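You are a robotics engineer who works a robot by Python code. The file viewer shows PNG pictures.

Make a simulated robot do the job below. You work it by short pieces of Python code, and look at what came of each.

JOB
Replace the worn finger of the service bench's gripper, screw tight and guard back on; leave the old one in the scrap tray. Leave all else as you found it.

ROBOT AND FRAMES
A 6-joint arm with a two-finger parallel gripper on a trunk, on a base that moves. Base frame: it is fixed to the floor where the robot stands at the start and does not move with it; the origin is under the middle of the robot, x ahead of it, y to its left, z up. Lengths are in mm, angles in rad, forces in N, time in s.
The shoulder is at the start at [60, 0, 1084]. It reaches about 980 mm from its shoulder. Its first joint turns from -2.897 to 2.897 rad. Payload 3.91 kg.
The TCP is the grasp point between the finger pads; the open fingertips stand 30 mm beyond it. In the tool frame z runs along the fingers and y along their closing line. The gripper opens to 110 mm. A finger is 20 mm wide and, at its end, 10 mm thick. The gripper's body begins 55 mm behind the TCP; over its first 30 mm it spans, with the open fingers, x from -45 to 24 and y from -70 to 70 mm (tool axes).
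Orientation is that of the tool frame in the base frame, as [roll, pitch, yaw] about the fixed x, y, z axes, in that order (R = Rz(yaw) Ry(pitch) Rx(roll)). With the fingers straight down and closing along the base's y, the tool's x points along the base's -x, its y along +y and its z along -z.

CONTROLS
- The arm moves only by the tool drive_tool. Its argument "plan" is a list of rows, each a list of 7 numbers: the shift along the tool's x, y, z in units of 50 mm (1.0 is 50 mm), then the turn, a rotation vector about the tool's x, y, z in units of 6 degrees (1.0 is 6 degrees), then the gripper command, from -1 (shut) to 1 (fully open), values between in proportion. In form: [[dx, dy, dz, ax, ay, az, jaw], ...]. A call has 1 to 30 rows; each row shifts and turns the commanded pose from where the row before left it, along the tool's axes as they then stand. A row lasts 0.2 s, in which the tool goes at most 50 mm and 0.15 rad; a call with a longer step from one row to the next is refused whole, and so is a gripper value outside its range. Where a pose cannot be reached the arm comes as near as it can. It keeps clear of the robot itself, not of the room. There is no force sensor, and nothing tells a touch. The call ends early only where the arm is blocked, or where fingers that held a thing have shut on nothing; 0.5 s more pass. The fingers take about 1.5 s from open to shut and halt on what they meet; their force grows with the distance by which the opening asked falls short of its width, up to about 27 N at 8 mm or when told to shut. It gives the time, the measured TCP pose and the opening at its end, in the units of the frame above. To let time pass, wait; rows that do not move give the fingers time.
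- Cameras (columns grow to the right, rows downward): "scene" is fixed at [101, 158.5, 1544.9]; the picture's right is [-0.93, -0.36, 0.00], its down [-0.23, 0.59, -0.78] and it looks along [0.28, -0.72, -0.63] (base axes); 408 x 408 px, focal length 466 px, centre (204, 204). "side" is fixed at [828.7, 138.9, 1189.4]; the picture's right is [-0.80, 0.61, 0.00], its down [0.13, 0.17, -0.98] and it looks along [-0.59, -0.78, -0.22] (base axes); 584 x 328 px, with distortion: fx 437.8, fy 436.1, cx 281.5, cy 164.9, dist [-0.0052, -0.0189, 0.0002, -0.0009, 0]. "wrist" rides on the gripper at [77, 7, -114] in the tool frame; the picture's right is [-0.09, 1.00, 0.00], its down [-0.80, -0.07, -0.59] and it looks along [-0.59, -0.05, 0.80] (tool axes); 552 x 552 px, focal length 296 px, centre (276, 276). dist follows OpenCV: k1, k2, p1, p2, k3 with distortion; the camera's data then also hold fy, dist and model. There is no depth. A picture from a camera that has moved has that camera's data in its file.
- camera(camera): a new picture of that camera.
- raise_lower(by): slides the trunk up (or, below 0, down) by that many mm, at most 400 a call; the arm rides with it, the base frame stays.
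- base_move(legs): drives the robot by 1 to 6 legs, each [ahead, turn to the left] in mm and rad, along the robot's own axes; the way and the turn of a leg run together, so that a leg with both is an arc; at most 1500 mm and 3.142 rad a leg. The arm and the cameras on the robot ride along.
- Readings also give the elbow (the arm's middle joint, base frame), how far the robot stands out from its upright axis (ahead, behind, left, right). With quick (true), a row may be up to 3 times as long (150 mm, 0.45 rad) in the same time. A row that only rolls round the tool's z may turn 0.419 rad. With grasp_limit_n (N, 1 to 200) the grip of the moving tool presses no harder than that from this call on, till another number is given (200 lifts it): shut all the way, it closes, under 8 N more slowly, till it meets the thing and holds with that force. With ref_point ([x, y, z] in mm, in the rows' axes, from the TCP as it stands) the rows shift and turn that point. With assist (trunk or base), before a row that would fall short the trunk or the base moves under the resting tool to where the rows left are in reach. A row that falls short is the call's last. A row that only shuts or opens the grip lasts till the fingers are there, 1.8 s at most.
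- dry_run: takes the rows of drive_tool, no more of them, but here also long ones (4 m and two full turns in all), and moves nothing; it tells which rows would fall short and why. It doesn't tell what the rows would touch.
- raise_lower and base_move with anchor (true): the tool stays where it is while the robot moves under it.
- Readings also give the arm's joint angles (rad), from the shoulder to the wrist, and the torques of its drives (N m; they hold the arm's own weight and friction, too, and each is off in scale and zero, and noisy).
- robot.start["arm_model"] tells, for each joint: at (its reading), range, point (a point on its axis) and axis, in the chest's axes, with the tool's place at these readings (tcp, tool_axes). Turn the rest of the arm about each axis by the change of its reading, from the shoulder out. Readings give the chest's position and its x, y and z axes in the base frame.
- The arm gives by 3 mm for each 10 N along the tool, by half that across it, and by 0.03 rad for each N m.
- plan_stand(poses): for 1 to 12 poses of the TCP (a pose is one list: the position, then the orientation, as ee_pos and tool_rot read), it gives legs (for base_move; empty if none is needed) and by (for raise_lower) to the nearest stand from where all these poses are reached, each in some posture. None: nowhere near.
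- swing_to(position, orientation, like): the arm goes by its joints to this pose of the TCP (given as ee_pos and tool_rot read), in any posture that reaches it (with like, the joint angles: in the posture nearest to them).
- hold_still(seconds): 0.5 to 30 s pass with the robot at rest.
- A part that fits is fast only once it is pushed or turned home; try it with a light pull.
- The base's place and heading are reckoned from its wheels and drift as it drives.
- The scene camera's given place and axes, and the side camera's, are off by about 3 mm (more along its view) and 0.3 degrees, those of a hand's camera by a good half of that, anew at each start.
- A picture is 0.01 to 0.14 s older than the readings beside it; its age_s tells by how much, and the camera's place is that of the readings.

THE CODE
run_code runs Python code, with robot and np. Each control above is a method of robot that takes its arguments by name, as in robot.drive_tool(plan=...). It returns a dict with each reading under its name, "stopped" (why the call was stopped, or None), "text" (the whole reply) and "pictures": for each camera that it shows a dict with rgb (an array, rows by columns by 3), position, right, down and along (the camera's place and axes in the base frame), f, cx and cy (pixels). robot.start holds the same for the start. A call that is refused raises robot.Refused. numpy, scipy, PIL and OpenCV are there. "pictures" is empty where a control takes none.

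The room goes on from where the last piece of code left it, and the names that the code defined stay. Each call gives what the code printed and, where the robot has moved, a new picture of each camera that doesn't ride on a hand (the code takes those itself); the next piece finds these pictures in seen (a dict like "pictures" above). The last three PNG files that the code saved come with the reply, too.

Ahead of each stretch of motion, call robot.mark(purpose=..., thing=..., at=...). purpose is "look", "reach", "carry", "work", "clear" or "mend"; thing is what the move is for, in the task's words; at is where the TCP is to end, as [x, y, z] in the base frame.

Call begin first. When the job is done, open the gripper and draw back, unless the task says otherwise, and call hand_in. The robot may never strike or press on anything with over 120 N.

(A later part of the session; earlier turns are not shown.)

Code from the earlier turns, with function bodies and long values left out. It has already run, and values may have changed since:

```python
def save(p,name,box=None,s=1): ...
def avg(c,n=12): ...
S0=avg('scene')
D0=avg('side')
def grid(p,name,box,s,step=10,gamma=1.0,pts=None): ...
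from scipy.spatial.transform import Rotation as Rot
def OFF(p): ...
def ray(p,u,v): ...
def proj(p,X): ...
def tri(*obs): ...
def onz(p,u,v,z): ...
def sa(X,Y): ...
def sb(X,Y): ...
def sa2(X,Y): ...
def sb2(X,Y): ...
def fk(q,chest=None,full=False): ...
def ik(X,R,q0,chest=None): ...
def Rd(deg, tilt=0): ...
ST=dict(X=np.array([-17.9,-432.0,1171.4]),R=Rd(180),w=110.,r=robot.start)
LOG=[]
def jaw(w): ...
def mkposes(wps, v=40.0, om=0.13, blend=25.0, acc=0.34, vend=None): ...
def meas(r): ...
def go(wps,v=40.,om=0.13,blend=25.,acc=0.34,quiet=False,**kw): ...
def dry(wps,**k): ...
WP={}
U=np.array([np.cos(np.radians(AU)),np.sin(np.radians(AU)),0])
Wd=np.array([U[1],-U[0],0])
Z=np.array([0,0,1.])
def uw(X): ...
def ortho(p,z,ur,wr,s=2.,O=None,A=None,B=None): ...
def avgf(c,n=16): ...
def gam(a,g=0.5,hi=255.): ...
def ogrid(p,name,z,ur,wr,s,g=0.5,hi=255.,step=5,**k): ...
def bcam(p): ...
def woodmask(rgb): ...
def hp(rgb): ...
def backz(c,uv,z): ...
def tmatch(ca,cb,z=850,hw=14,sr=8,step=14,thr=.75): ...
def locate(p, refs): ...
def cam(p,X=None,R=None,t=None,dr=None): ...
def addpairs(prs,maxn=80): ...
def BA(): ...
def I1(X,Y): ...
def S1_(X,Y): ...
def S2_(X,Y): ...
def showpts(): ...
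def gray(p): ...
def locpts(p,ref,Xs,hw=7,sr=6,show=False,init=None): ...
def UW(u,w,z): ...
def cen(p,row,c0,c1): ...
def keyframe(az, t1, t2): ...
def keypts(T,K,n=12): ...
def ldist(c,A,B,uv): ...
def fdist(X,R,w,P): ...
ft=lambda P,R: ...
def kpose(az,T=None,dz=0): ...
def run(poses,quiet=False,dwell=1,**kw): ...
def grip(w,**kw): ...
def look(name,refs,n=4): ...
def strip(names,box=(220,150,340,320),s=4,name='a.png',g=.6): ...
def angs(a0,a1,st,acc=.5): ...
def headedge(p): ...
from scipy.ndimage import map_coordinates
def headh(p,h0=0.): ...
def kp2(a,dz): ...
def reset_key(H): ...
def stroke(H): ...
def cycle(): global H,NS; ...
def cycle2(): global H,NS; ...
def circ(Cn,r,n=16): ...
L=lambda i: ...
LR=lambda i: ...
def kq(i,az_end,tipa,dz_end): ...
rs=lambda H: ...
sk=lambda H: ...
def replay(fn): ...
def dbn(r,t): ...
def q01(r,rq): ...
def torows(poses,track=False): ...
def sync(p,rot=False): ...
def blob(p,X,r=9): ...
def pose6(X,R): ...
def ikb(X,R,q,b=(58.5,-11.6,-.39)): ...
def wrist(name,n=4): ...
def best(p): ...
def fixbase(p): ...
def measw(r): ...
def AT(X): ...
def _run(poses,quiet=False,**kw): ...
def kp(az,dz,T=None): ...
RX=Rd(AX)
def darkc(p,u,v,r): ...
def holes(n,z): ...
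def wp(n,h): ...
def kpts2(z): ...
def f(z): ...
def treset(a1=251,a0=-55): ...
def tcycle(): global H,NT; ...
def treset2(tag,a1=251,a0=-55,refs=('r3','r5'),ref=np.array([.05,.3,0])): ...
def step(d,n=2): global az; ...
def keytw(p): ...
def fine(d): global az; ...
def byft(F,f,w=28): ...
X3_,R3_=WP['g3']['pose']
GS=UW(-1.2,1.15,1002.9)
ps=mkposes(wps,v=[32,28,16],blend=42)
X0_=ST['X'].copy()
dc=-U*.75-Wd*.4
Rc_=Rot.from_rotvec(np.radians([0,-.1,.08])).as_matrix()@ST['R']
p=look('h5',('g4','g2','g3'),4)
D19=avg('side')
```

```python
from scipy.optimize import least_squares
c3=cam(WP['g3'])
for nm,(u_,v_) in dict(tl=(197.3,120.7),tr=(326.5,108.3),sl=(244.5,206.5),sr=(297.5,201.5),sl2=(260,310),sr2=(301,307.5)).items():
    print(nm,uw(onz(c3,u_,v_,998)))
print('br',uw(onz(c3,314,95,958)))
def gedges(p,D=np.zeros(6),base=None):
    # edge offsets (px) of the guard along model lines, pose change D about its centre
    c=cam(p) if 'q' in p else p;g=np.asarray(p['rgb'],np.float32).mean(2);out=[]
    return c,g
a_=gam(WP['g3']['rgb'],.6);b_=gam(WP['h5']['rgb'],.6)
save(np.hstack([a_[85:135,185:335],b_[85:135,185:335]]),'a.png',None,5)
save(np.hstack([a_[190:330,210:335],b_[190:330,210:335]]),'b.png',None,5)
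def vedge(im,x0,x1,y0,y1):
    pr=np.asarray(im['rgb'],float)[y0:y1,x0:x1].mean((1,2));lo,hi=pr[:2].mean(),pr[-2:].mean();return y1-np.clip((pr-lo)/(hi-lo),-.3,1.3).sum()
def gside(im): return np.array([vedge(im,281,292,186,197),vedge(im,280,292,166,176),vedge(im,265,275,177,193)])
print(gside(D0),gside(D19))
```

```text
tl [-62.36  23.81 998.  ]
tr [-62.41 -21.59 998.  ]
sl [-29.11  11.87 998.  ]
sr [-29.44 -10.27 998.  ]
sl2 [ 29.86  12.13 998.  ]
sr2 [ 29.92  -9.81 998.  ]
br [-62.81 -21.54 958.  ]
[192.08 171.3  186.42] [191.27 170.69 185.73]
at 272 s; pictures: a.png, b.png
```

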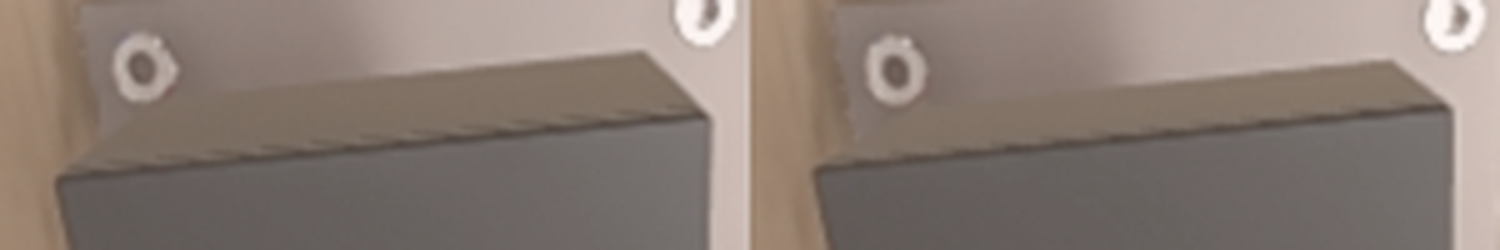

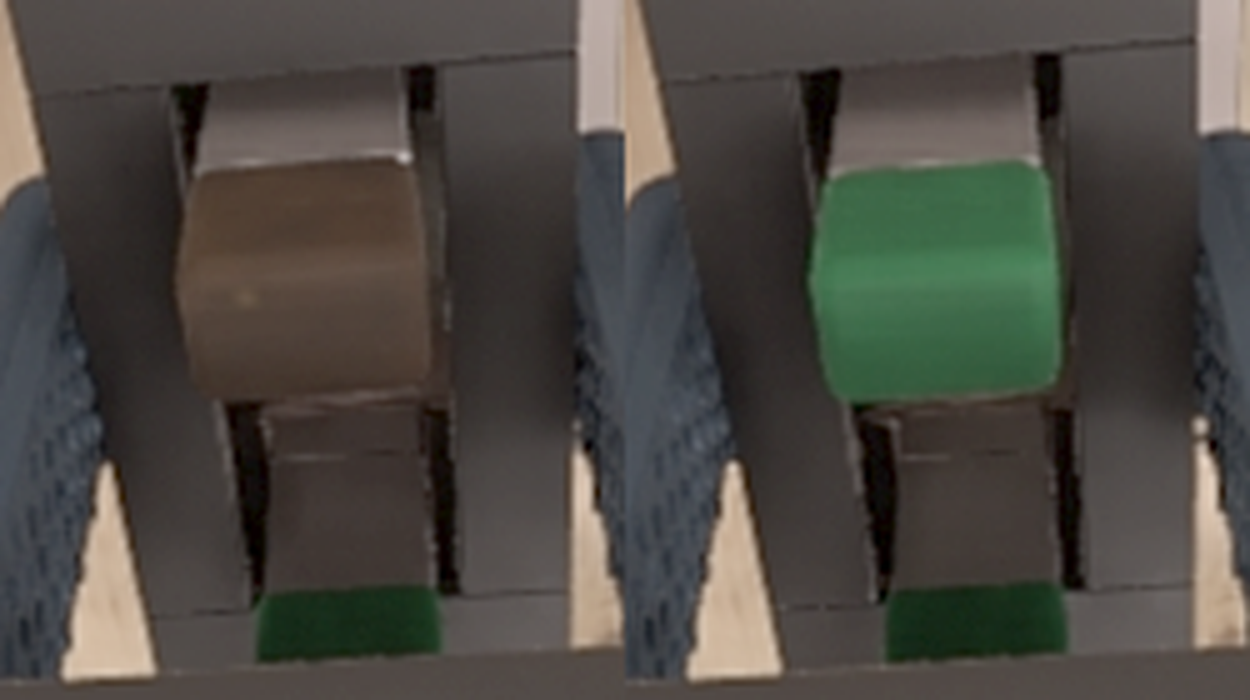

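```python
def shift1(pa,pb,A,B,half=5):
    # normal shift (px) of a line's profile from picture pa to pb
    A,B=np.array(A),np.array(B);t=(B-A)/np.linalg.norm(B-A);n=np.array([-t[1],t[0]])
    P_=A+np.outer(np.linspace(0,1,40),B-A);ss=np.arange(-half,half+.01,.25)
    def prof(p,o):
        g=np.log(np.asarray(p['rgb'],np.float32).mean(2)+8);Q=P_[:,None]+(ss+o)[None,:,None]*n
        pr=map_coordinates(g,[Q[...,1],Q[...,0]],order=1).mean(0);pr=np.diff(np.convolve(pr,np.ones(5)/5,'valid'));return pr/np.linalg.norm(pr)
    a=prof(pa,0);os_=np.arange(-4,4.01,.05);sc=[a@prof(pb,o) for o in os_];return os_[np.argmax(sc)],max(sc),n
GL=[((-62.4,20,998),(-62.4,-18,998)),((-62.8,0,958),(-62.8,-19,958)),((-29.3,22,998),(-29.2,14,998)),((-29.4,-12,998),(-29.4,-20,998)),((29.9,22,998),(29.9,14,998)),((29.9,-12,998),(29.9,-20,998)),
    ((-58,23.8,998),(-30,23.8,998)),((-58,-21.6,998),(-30,-21.6,998)),((20,23.8,998),(38,23.8,998)),((20,-21.6,998),(38,-21.6,998))]
def gfit(n,world=True):
    pa,pb=WP['g3'],WP[n];ca=cam(pa);cb=cam(pb) if world else cam(pb,*pa['pose']);obs=[]
    for a,b in GL:
        P_=np.array([UW(*a),UW(*b)]);q_=proj(ca,P_);s_,sc,n_=shift1(pa,pb,*q_,half=3.5);obs.append((P_.mean(0),proj(ca,P_.mean(0)[None])[0]@n_+s_,n_,s_,sc))
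    O=UW(-1.3,1.1,978)
    def T_(d,P_): return O+Rot.from_rotvec(np.radians(Wd*d[3]+Z*d[4])).apply(P_-O)+U*d[0]+Wd*d[1]+Z*d[2]
    f=lambda d:[proj(cb,T_(d,P_)[None])[0]@n_-v for P_,v,n_,_,_ in obs]
    r_=least_squares(f,np.zeros(5));print([(round(float(o[3]),2),round(float(o[4]),2)) for o in obs]);print(n,'world' if world else 'in grip',r_.x,'res',r_.fun)
    print('   bottom ends move',uw(T_(r_.x,UW(-62,1,958)))-[-62,1,958],uw(T_(r_.x,UW(60,1,958)))-[60,1,958])
gfit('h4',False);gfit('h5',False);gfit('h5');gfit('g2')
```

```text
[(-0.55, 1.0), (-0.65, 0.99), (-1.45, 0.98), (-1.45, 1.0), (-2.35, 1.0), (-2.2, 1.0), (-0.95, 1.0), (0.75, 1.0), (-0.85, 1.0), (0.65, 1.0)]
h4 in grip [-0.02  0.04 -1.76 -0.2  -0.01] res [ 0.03  0.04 -0.02 -0.02  0.05 -0.12  0.05 -0.06  0.09 -0.07]
   bottom ends move [-0.09  0.03 -1.55] [-0.09  0.05 -1.98]
[(-1.7, 0.99), (1.7, 1.0), (-2.4, 0.98), (-2.55, 1.0), (-1.25, 0.99), (-1.1, 1.0), (-1.55, 1.0), (1.3, 1.0), (-0.4, 1.0), (0.35, 1.0)]
h5 in grip [ 0.45  0.05 -1.67  1.57  0.04] res [ 0.04  0.01 -0.06  0.01  0.08 -0.12  0.03 -0.03  0.08 -0.06]
   bottom ends move [ 1.03  0.1  -3.33] [0.98 0.01 0.02]
[(-1.7, 0.99), (1.7, 1.0), (-2.4, 0.98), (-2.55, 1.0), (-1.25, 0.99), (-1.1, 1.0), (-1.55, 1.0), (1.3, 1.0), (-0.4, 1.0), (0.35, 1.0)]
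h5 world [-0.58  0.3  -0.09  1.67  0.36] res [ 0.05  0.01 -0.02 -0.03  0.13 -0.18  0.02 -0.06  0.1  -0.05]
   bottom ends move [ 0.03  0.68 -1.85] [-0.02 -0.09  1.71]
[(-0.55, 1.0), (-0.4, 1.0), (-0.25, 1.0), (-0.4, 1.0), (-0.15, 1.0), (-0.1, 1.0), (-2.6, 1.0), (-2.8, 1.0), (-1.85, 1.0), (-2.0, 1.0)]
g2 world [-0.02 -0.04 -0.    0.01 -0.02] res [ 0.01 -0.01 -0.12  0.1   0.01  0.01  0.02  0.03 -0.04 -0.02]
   bottom ends move [-0.02 -0.06 -0.01] [-0.02 -0.02  0.01]
at 272 s; pictures: none, as the robot has not moved
```

```python
for n in['g4','g5','g6','h2','h3']: gfit(n,False)
for X_,R_,r_ in LOG[:8]+LOG[-5:]: print(r_['time_s'],uw(X_),r_['ee_pos'],r_['width'],r_['joint torques'])
save(gam(WP['y3']['rgb'],.7),'a.png',(130,0,340,200),5)
save(gam(WP['i1']['rgb'],.7),'b.png',(130,0,480,220),3.5)
```

```text
[(-0.0, 1.0), (-0.05, 1.0), (-0.0, 0.99), (-0.0, 1.0), (-0.0, 1.0), (-0.0, 1.0), (-0.0, 1.0), (0.05, 1.0), (-0.0, 1.0), (0.1, 0.99)]
g4 in grip [-0.01  0.02 -0.01 -0.02 -0.01] res [ 0.    0.03 -0.01  0.01 -0.03 -0.02  0.03 -0.02  0.04 -0.05]
   bottom ends move [-0.01  0.01  0.01] [-0.01  0.03 -0.03]
[(-0.0, 1.0), (-4.0, 0.65), (0.05, 1.0), (-0.05, 1.0), (-0.0, 0.99), (-0.0, 0.99), (0.25, 1.0), (0.05, 1.0), (0.3, 1.0), (-0.0, 1.0)]
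g5 in grip [-0.99  0.01  0.91 -1.31 -0.01] res [-0.68  0.89  0.23  0.34 -0.5  -0.5   0.94 -0.76 -0.18 -0.03]
   bottom ends move [-1.43 -0.    2.3 ] [-1.46  0.02 -0.48]
[(-0.3, 1.0), (-4.0, 0.64), (-1.05, 1.0), (-0.95, 0.99), (-1.25, 0.99), (-1.3, 1.0), (-0.65, 1.0), (0.15, 1.0), (-0.2, 1.0), (0.4, 1.0)]
g6 in grip [-0.92 -0.02 -0.18 -1.27 -0.11] res [-0.71  0.87  0.31  0.35 -0.58 -0.46  0.87 -0.7  -0.11 -0.09]
   bottom ends move [-1.35 -0.13  1.17] [-1.38  0.1  -1.53]
[(-0.45, 1.0), (-2.25, 0.63), (-1.45, 0.99), (-1.4, 0.99), (-2.25, 0.99), (-2.15, 1.0), (-0.75, 1.0), (0.75, 1.0), (-0.6, 1.0), (0.55, 0.99)]
h2 in grip [-0.43  0.05 -1.31 -0.74 -0.01] res [-0.31  0.39  0.16  0.11 -0.16 -0.28  0.39 -0.35 -0.06  0.02]
   bottom ends move [-0.68  0.04 -0.52] [-0.69  0.06 -2.11]
[(-0.5, 1.0), (-0.65, 1.0), (-1.4, 0.98), (-1.35, 0.99), (-2.35, 0.99), (-2.2, 1.0), (-1.0, 1.0), (0.45, 0.99), (-0.9, 1.0), (0.8, 0.98)]
h3 in grip [-0.04  0.02 -1.73 -0.28 -0.08] res [ 0.06 -0.01 -0.04  0.01  0.01 -0.09 -0.03  0.02  0.18 -0.17]
   bottom ends move [-0.14 -0.06 -1.44] [-0.14  0.11 -2.03]
3.6 [   0.    0. 1075.] [309.0, -553.2, 1075.5] 73.6 [0.08, -24.32, -0.9, -10.55, -0.21, -0.15, -0.17]
5.6 [  -1.     1.2 1003. ] [309.4, -555.3, 1002.4] 57.3 [0.28, -25.82, -0.87, -9.36, -0.2, -0.16, -0.2]
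6.6 [  -1.     1.2 1003. ] [308.3, -553.9, 1004.2] 44.5 [-0.81, -25.08, -0.87, -10.09, 0.22, -0.38, -0.26]
8.0 [  -1.     0.1 1019. ] [307.4, -554.5, 1020.4] 44.5 [-0.01, -25.12, -0.7, -10.33, -0.27, -0.08, -0.19]
11.5 [-160.  -50.  895.] [201.3, -683.4, 895.3] 44.5 [-0.25, -30.74, -0.78, -9.95, -0.19, -0.07, -0.19]
12.3 [-160.  -50.  895.] [201.5, -683.5, 895.1] 62.5 [-0.31, -30.78, -0.37, -9.73, -0.24, -0.18, -0.21]
14.5 [ -50.    0. 1003.] [292.0, -600.1, 1002.8] 62.5 [0.07, -25.79, -0.77, -10.47, -0.1, -0.12, -0.27]
15.8 [  20.    0. 1003.] [316.4, -534.9, 1003.1] 62.5 [0.11, -24.68, -0.57, -10.06, -0.13, -0.09, -0.23]
262.9 [-161.83  -49.44  894.65] [208.6, -680.1, 896.1] 56.6 [-0.15, -29.0, -0.95, -9.08, -0.26, -0.23, -0.23]
264.0 [-161.83  -49.44  894.65] [208.7, -680.1, 896.0] 44.1 [-0.32, -28.91, -0.77, -8.8, -0.22, -0.2, -0.25]
268.6 [  -1.2     1.18 1046.9 ] [314.9, -550.3, 1048.8] 44.1 [-0.21, -22.97, -1.11, -9.7, -0.21, -0.07, -0.18]
270.1 [  -1.21    2.08 1014.89] [315.8, -550.5, 1018.4] 44.1 [0.28, -23.13, -1.25, -9.45, -0.29, -0.18, -0.19]
271.9 [  -1.96    1.71 1000.4 ] [314.7, -551.4, 1005.0] 44.5 [-0.38, -18.23, -1.23, -7.04, -0.02, -0.14, -0.2]
at 272 s; pictures: a.png, b.png
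```

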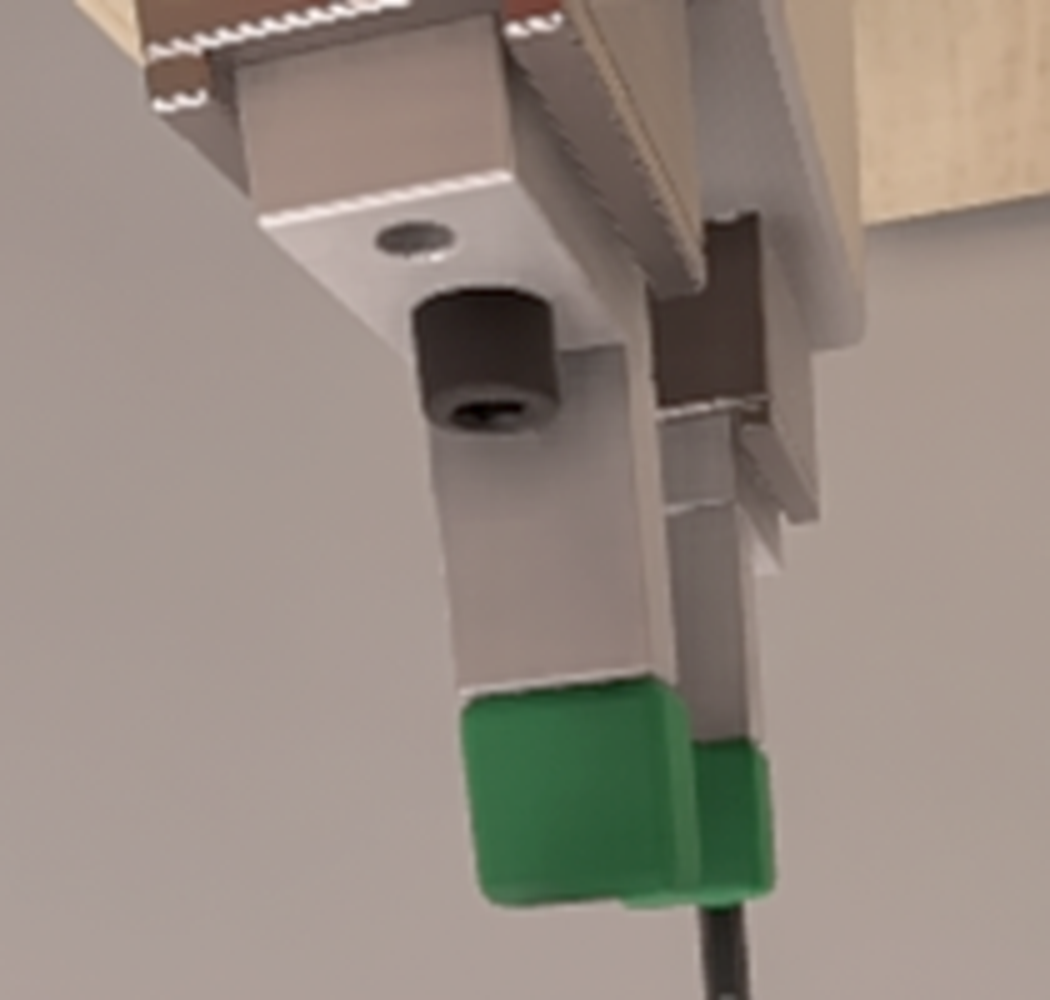

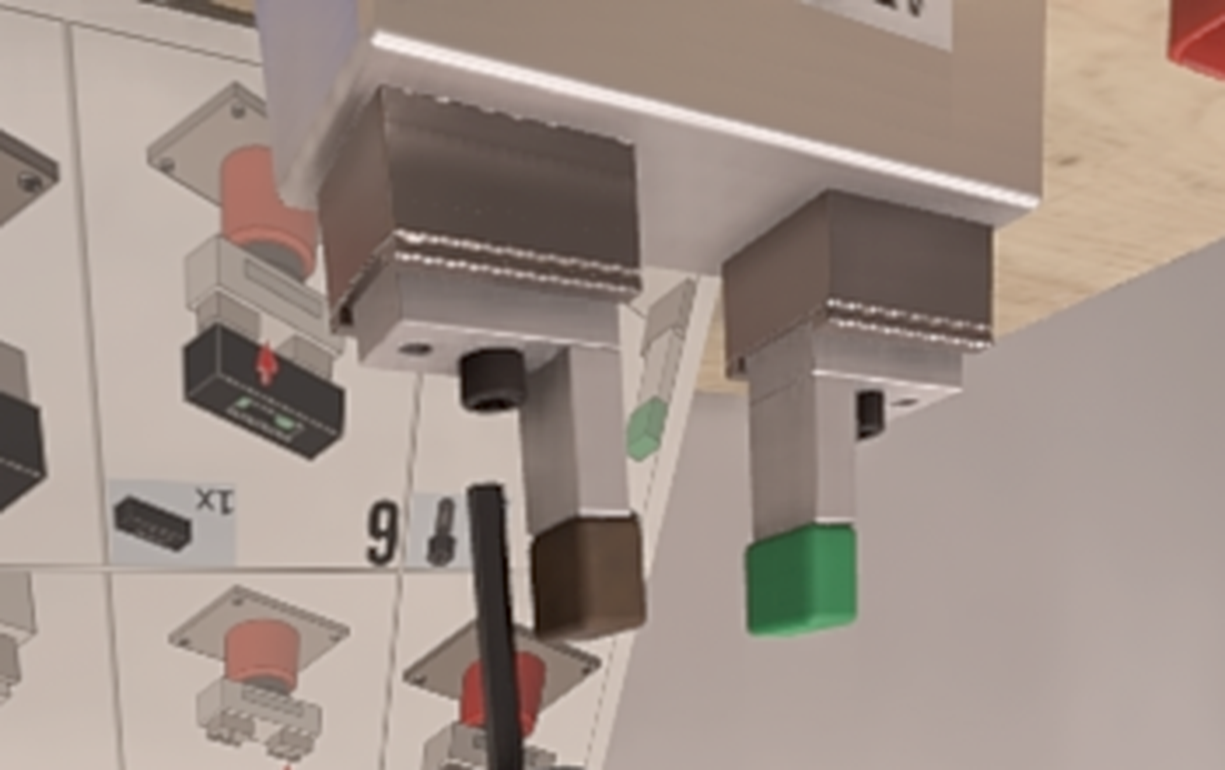

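```python
robot.mark(purpose="work",thing="guard",at=AT(GS+Z*1.5))
X0_=ST['X'].copy();dc=U*.9-Wd*.2
Rc_=Rot.from_rotvec(np.radians([-.1,0,-.2])).as_matrix()@ST['R']
run([(X0_+dc*f-Z*d,Rc_,0) for d,f in((1.2,.7),(2.8,1))],dwell=1)
p=look('h6',('g4','g2','g3'),6);print(uw(p['pose'][0]),np.degrees(Rot.from_matrix(p['pose'][1]@R3_.T).as_rotvec()))
gfit('h6',False);gfit('h6')
strip(['g3','h6'],box=(126,40,426,380),s=2,name='a.png')
D19=avg('side');print(gside(D0),gside(D19));save(np.hstack([D0['rgb'][135:225,245:315],D19['rgb'][135:225,245:315]]),'b.png',None,8)
```

```text
t 272.5 pos [ 309.23 -555.97 1003.9 ] err [-0.04 -1.41  6.31] rot err deg [-0.59 -0.06  0.19] w 44.3 
   q [0.829, 0.555, 0.0, 1.667, -0.014, 0.908, -2.4] tq [-0.81, -14.91, -1.15, -5.48, 0.18, 0.13, -0.19]
h6 cam in tool [  76.06    7.87 -114.85]
n 377 res px 0.052479064683353734 d [-0.55  0.78  0.17 -0.06 -0.05  0.17]
   vs cmd [-0.67 -0.05  6.79] [-0.73 -0.08  0.37] age 0.116
[  -1.37    0.89 1004.38] [-0.89  0.16  0.41]
[(-1.25, 1.0), (0.9, 1.0), (-2.05, 0.99), (-2.15, 1.0), (-1.35, 0.99), (-1.4, 1.0), (-1.3, 1.0), (0.95, 1.0), (-0.55, 1.0), (0.45, 1.0)]
h6 in grip [ 0.28  0.03 -1.58  0.98  0.02] res [-0.02  0.03  0.01  0.06 -0.06 -0.04 -0.    0.02  0.11 -0.13]
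   bottom ends move [ 0.63  0.05 -2.61] [ 0.62  0.01 -0.54]
[(-1.25, 1.0), (0.9, 1.0), (-2.05, 0.99), (-2.15, 1.0), (-1.35, 0.99), (-1.4, 1.0), (-1.3, 1.0), (0.95, 1.0), (-0.55, 1.0), (0.45, 1.0)]
h6 world [-0.09 -0.2  -0.12  0.09  0.44] res [-0.03  0.03 -0.03  0.1  -0.12  0.02  0.01  0.04  0.08 -0.14]
   bottom ends move [-0.06  0.26 -0.22] [-0.06 -0.68 -0.02]
[192.08 171.3  186.42] [192.06 171.29 185.76]
at 273 s; pictures: scene, side, a.png, b.png
```

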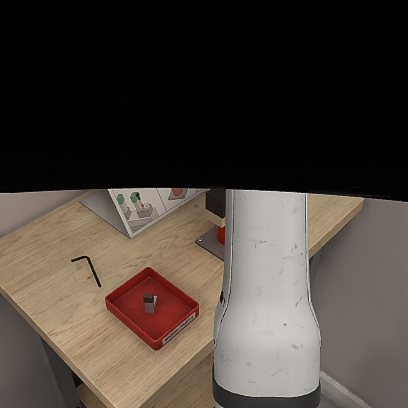

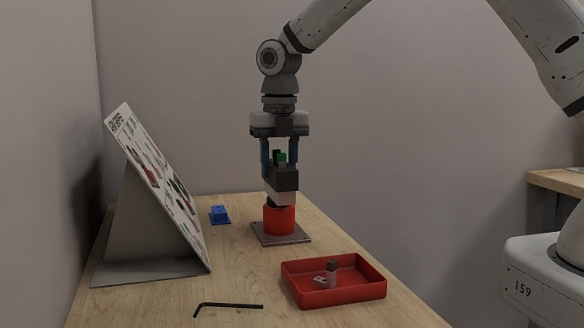

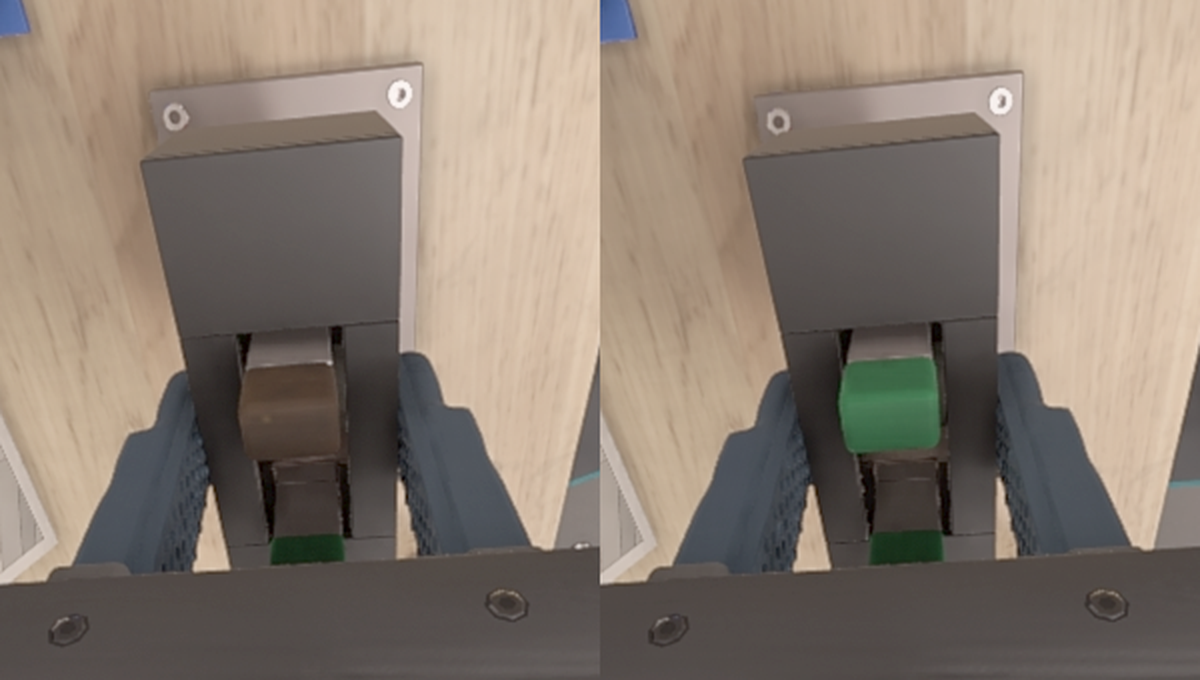

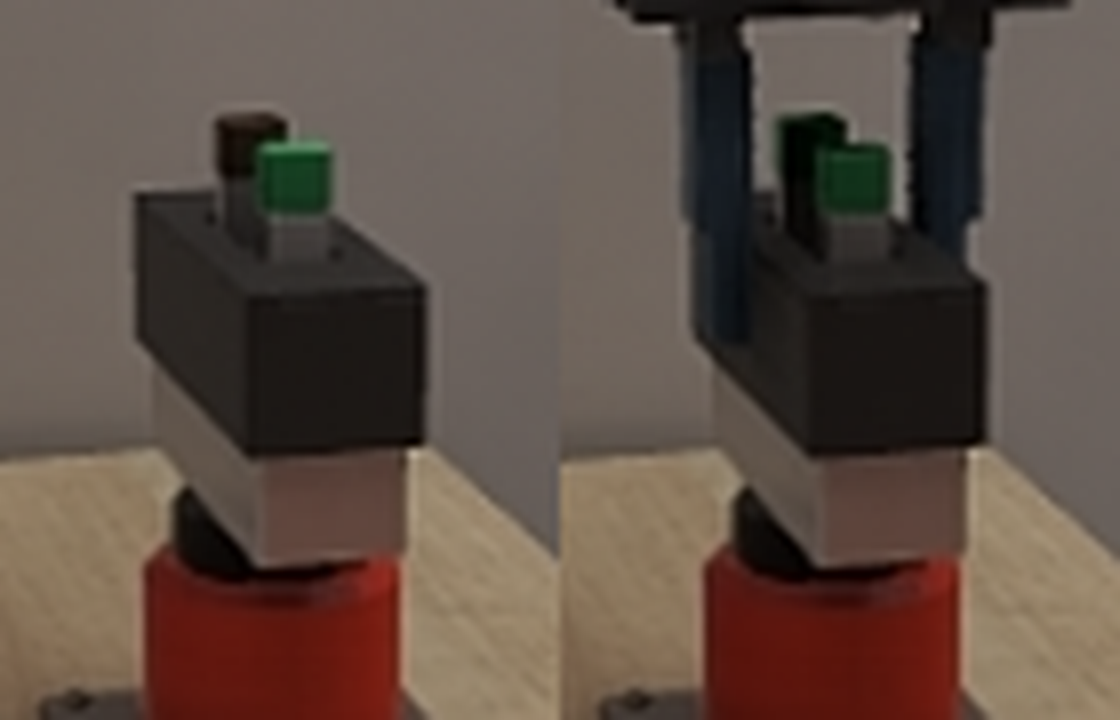

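```python
X0_=ST['X'].copy()
run([(X0_+Z*d,ST['R'],0) for d in(2,4.2,5.6,6.3)],dwell=2)
p=look('h7',('g4','g2','g3'),6);print(uw(p['pose'][0]),np.degrees(Rot.from_matrix(p['pose'][1]@R3_.T).as_rotvec()))
gfit('h7',False);gfit('h7')
D19=avg('side');print(gside(D0),gside(D19))
```

```text
t 273.8 pos [ 309.23 -555.97 1003.9 ] err [-0.08 -1.42  0.01] rot err deg [-0.56 -0.14  0.19] w 44.3 
   q [0.829, 0.553, 0.0, 1.669, -0.012, 0.911, -2.402] tq [-1.09, -22.68, -1.11, -9.06, 0.24, 0.45, -0.16]
h7 cam in tool [  75.95    7.75 -115.13]
n 389 res px 0.06780880938507039 d [-0.42  0.37 -0.11  0.01 -0.03  0.11]
   vs cmd [-0.6   0.02  0.47] [-0.57 -0.1   0.34] age 0.116
[  -1.25    0.96 1004.37] [-0.72  0.14  0.37]
[(-1.2, 1.0), (0.6, 1.0), (-2.0, 0.98), (-2.05, 1.0), (-1.55, 1.0), (-1.55, 1.0), (-1.25, 1.0), (0.85, 1.0), (-0.6, 1.0), (0.45, 1.0)]
h7 in grip [ 0.21  0.02 -1.6   0.77  0.01] res [-0.01  0.01  0.01  0.04 -0.03 -0.05 -0.02  0.02  0.1  -0.1 ]
   bottom ends move [ 0.48  0.03 -2.41] [ 0.47  0.01 -0.77]
[(-1.2, 1.0), (0.6, 1.0), (-2.0, 0.98), (-2.05, 1.0), (-1.55, 1.0), (-1.55, 1.0), (-1.25, 1.0), (0.85, 1.0), (-0.6, 1.0), (0.45, 1.0)]
h7 world [ 0.03 -0.15 -0.15  0.05  0.39] res [-0.01  0.01 -0.02  0.07 -0.07  0.   -0.01  0.04  0.08 -0.11]
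   bottom ends move [ 0.05  0.26 -0.2 ] [ 0.05 -0.57 -0.09]
[192.08 171.3  186.42] [192.06 171.33 185.78]
at 274 s; pictures: scene, side
```

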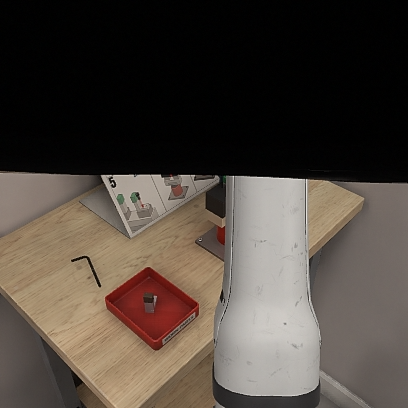

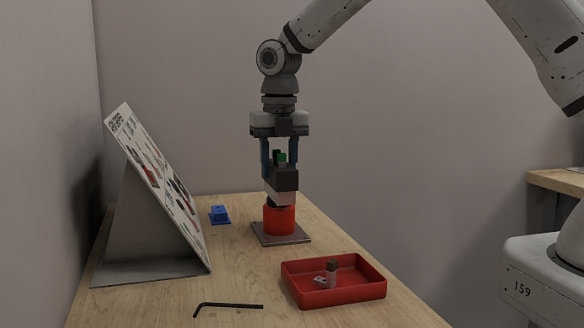

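```python
X0_=ST['X'].copy()
run([(X0_+Z*d,ST['R'],0) for d in(1.2,2.1)],dwell=2)
p=look('h8',('g4','g2','g3'),6);print(uw(p['pose'][0]),np.degrees(Rot.from_matrix(p['pose'][1]@R3_.T).as_rotvec()))
gfit('h8',False);gfit('h8')
D19=avg('side');print(gside(D0),gside(D19))
```

```text
t 274.7 pos [ 309.22 -556.07 1003.9 ] err [-0.09 -1.53 -2.09] rot err deg [-0.45 -0.18  0.19] w 44.3 
   q [0.831, 0.552, 0.0, 1.669, -0.01, 0.913, -2.403] tq [-0.07, -26.98, -0.78, -11.59, -0.12, 0.34, 0.1]
h8 cam in tool [  77.19    6.86 -114.27]
n 443 res px 0.04809273148957516 d [-0.3   0.78  0.03  0.03  0.02  0.14]
   vs cmd [-0.63 -0.13 -1.58] [-0.45 -0.11  0.31] age 0.116
[  -1.4     0.99 1004.41] [-0.6   0.13  0.35]
[(-1.15, 1.0), (0.4, 1.0), (-1.95, 0.99), (-2.0, 1.0), (-1.7, 1.0), (-1.65, 1.0), (-1.2, 1.0), (0.85, 1.0), (-0.65, 1.0), (0.5, 1.0)]
h8 in grip [ 0.17  0.03 -1.63  0.64  0.01] res [-0.    0.01  0.    0.03 -0.   -0.08 -0.01  0.01  0.11 -0.11]
   bottom ends move [ 0.39  0.03 -2.3 ] [ 0.39  0.02 -0.95]
[(-1.15, 1.0), (0.4, 1.0), (-1.95, 0.99), (-2.0, 1.0), (-1.7, 1.0), (-1.65, 1.0), (-1.2, 1.0), (0.85, 1.0), (-0.65, 1.0), (0.5, 1.0)]
h8 world [-0.1  -0.12 -0.14  0.03  0.36] res [-0.    0.01 -0.02  0.05 -0.04 -0.04 -0.01  0.02  0.1  -0.11]
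   bottom ends move [-0.09  0.26 -0.17] [-0.09 -0.5  -0.11]
[192.08 171.3  186.42] [192.07 171.33 185.79]
at 275 s; pictures: scene, side
```

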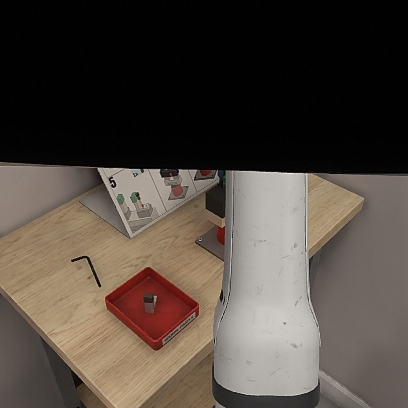

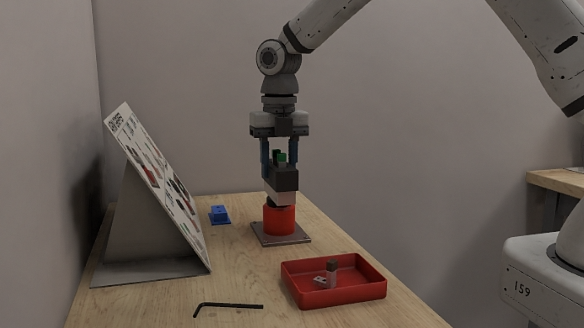

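```python
XE=UW(15,-45,1160)
robot.mark(purpose="clear",thing="guard",at=AT(XE))
grip(70)
go([(ST['X']+Z*85,RX,90),(XE,RX,110)],v=28,blend=30,dwell=2)
p=wrist('e1',4);save(p,'a.png',None,2)
D20=avg('side');print(gside(D0),gside(D20))
save(np.vstack([D0['rgb'][90:328,60:450],D20['rgb'][90:328,60:450]]),'b.png',None,2.5)
S20=avg('scene');save(np.hstack([S0['rgb'],S20['rgb']]),'c.png',None,1.6)
```

```text
t 275.5 pos [ 308.43 -555.76 1007.  ] err [-0.89 -1.22  1.01] rot err deg [-0.02 -0.03 -0.32] w 70.1 
   q [0.831, 0.553, 0.0, 1.66, -0.01, 0.929, -2.395] tq [-0.27, -22.05, -0.69, -9.47, -0.28, -0.02, -0.19]
t 277.9 pos [ 271.24 -521.3  1161.4 ] err [-1.14  0.66  1.4 ] rot err deg [-0.2  -0.02 -0.25] w 108.6 
   q [0.88, 0.305, 0.0, 1.606, 0.0, 1.229, -2.447] tq [0.05, -17.88, -0.96, -10.92, -0.33, -0.05, -0.17]
e1 cam in tool [  78.13    6.1  -114.18]
[192.08 171.3  186.42] [192.09 171.47 186.41]
at 278 s; pictures: scene, side, a.png, b.png, c.png
```

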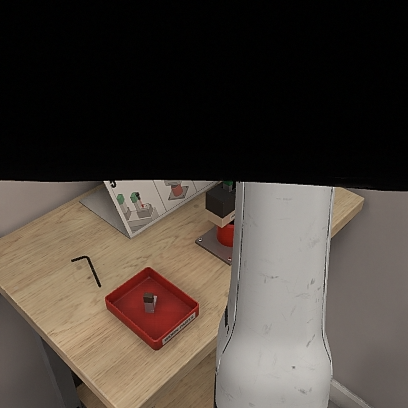

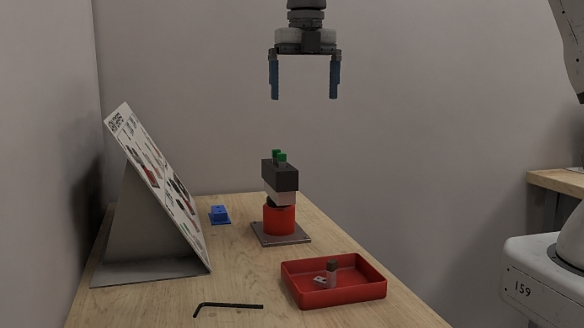

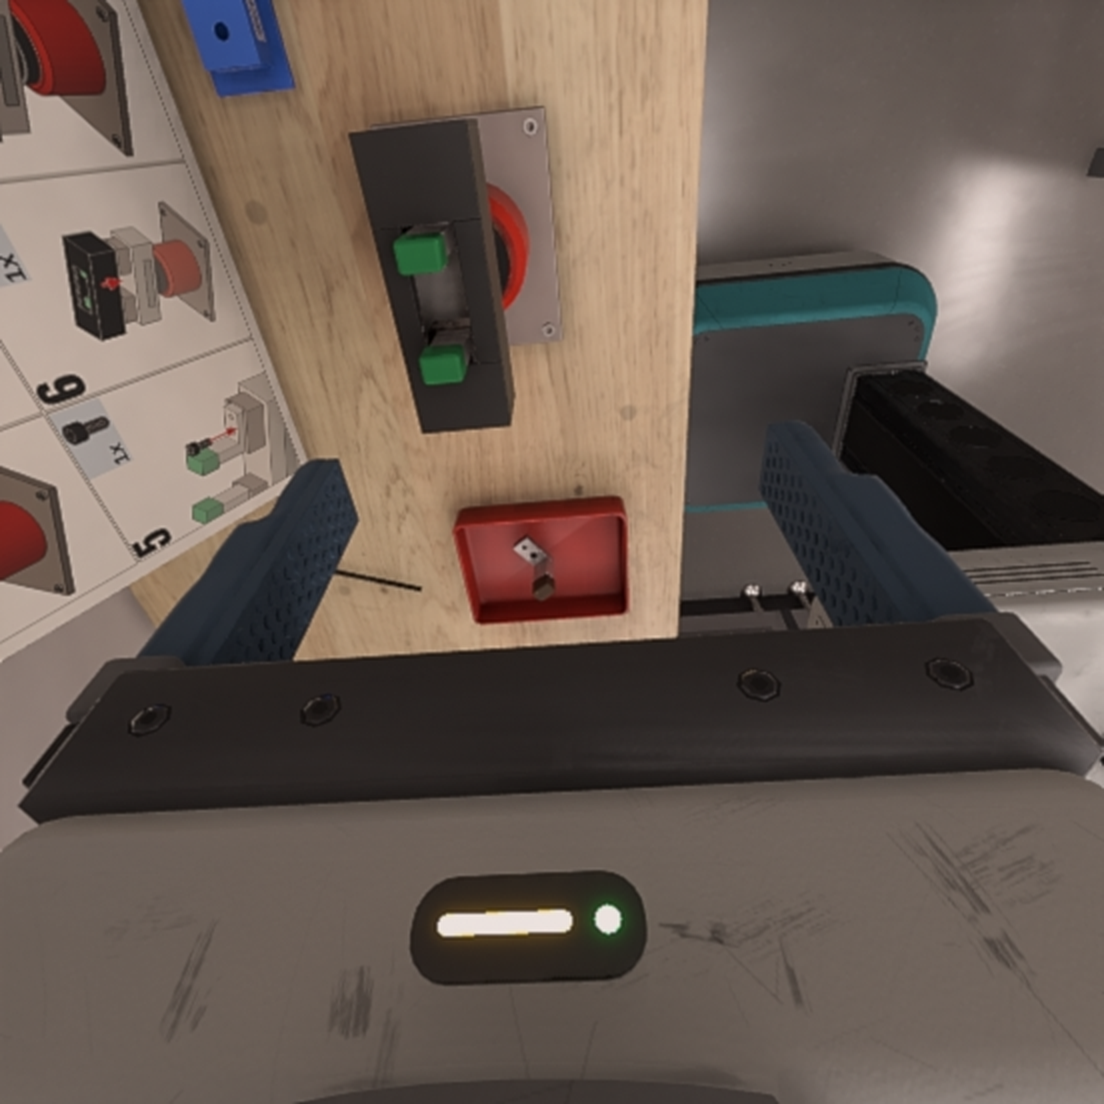

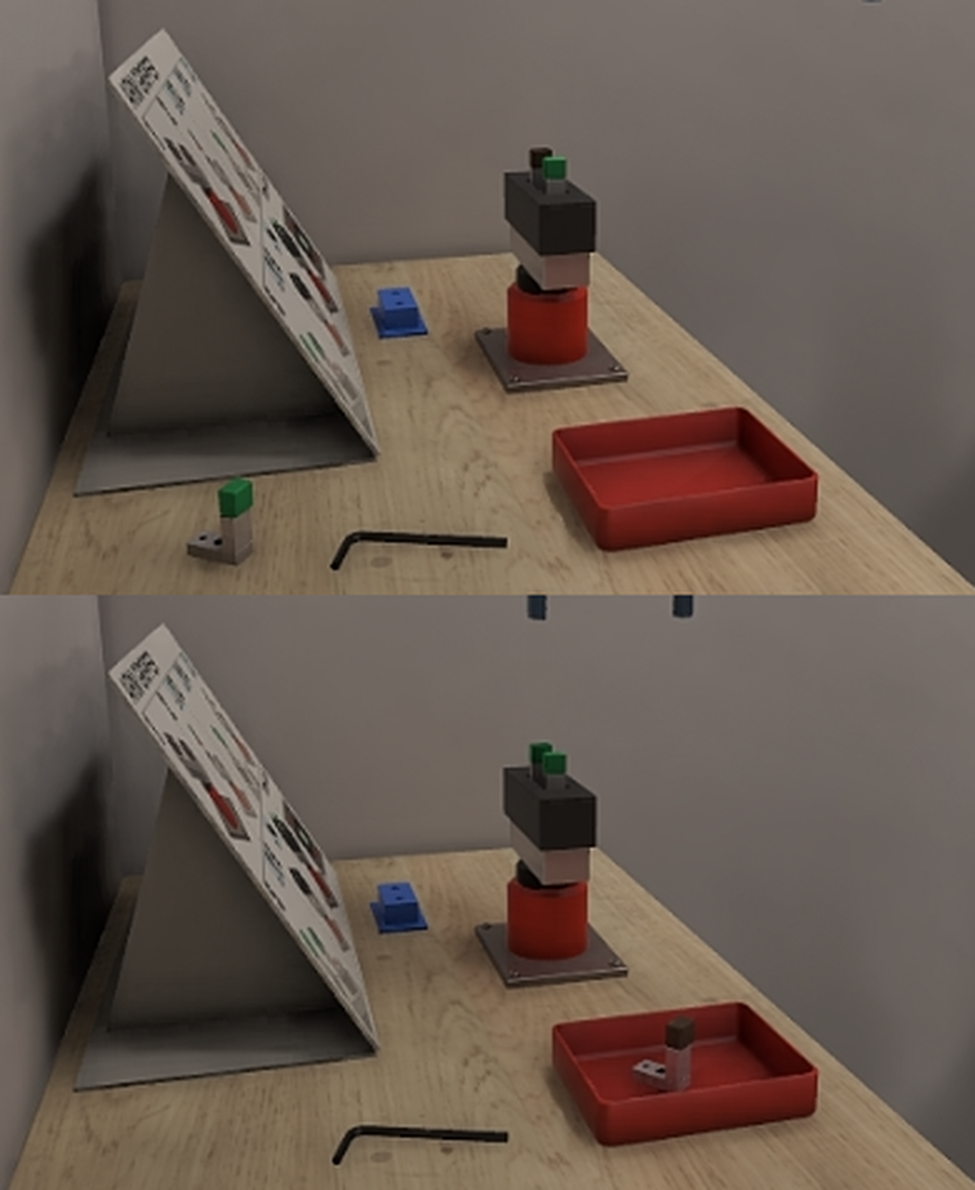

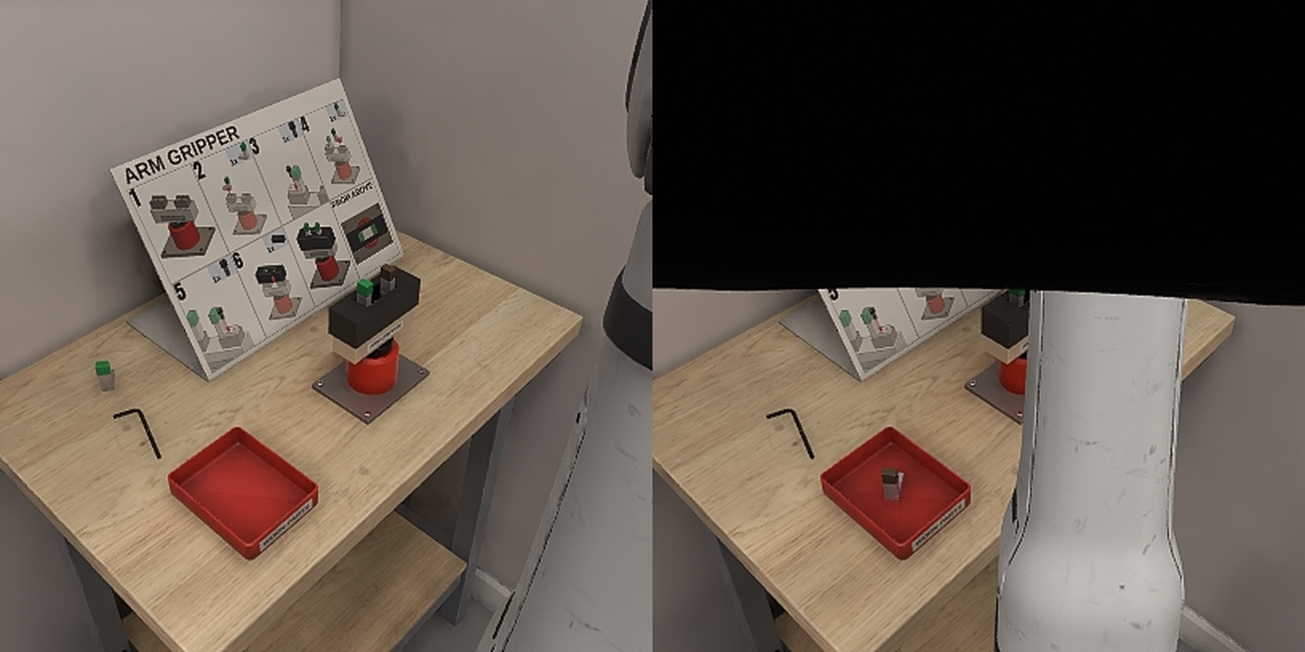

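Request:
hand_in()

```text
Handed in.
```

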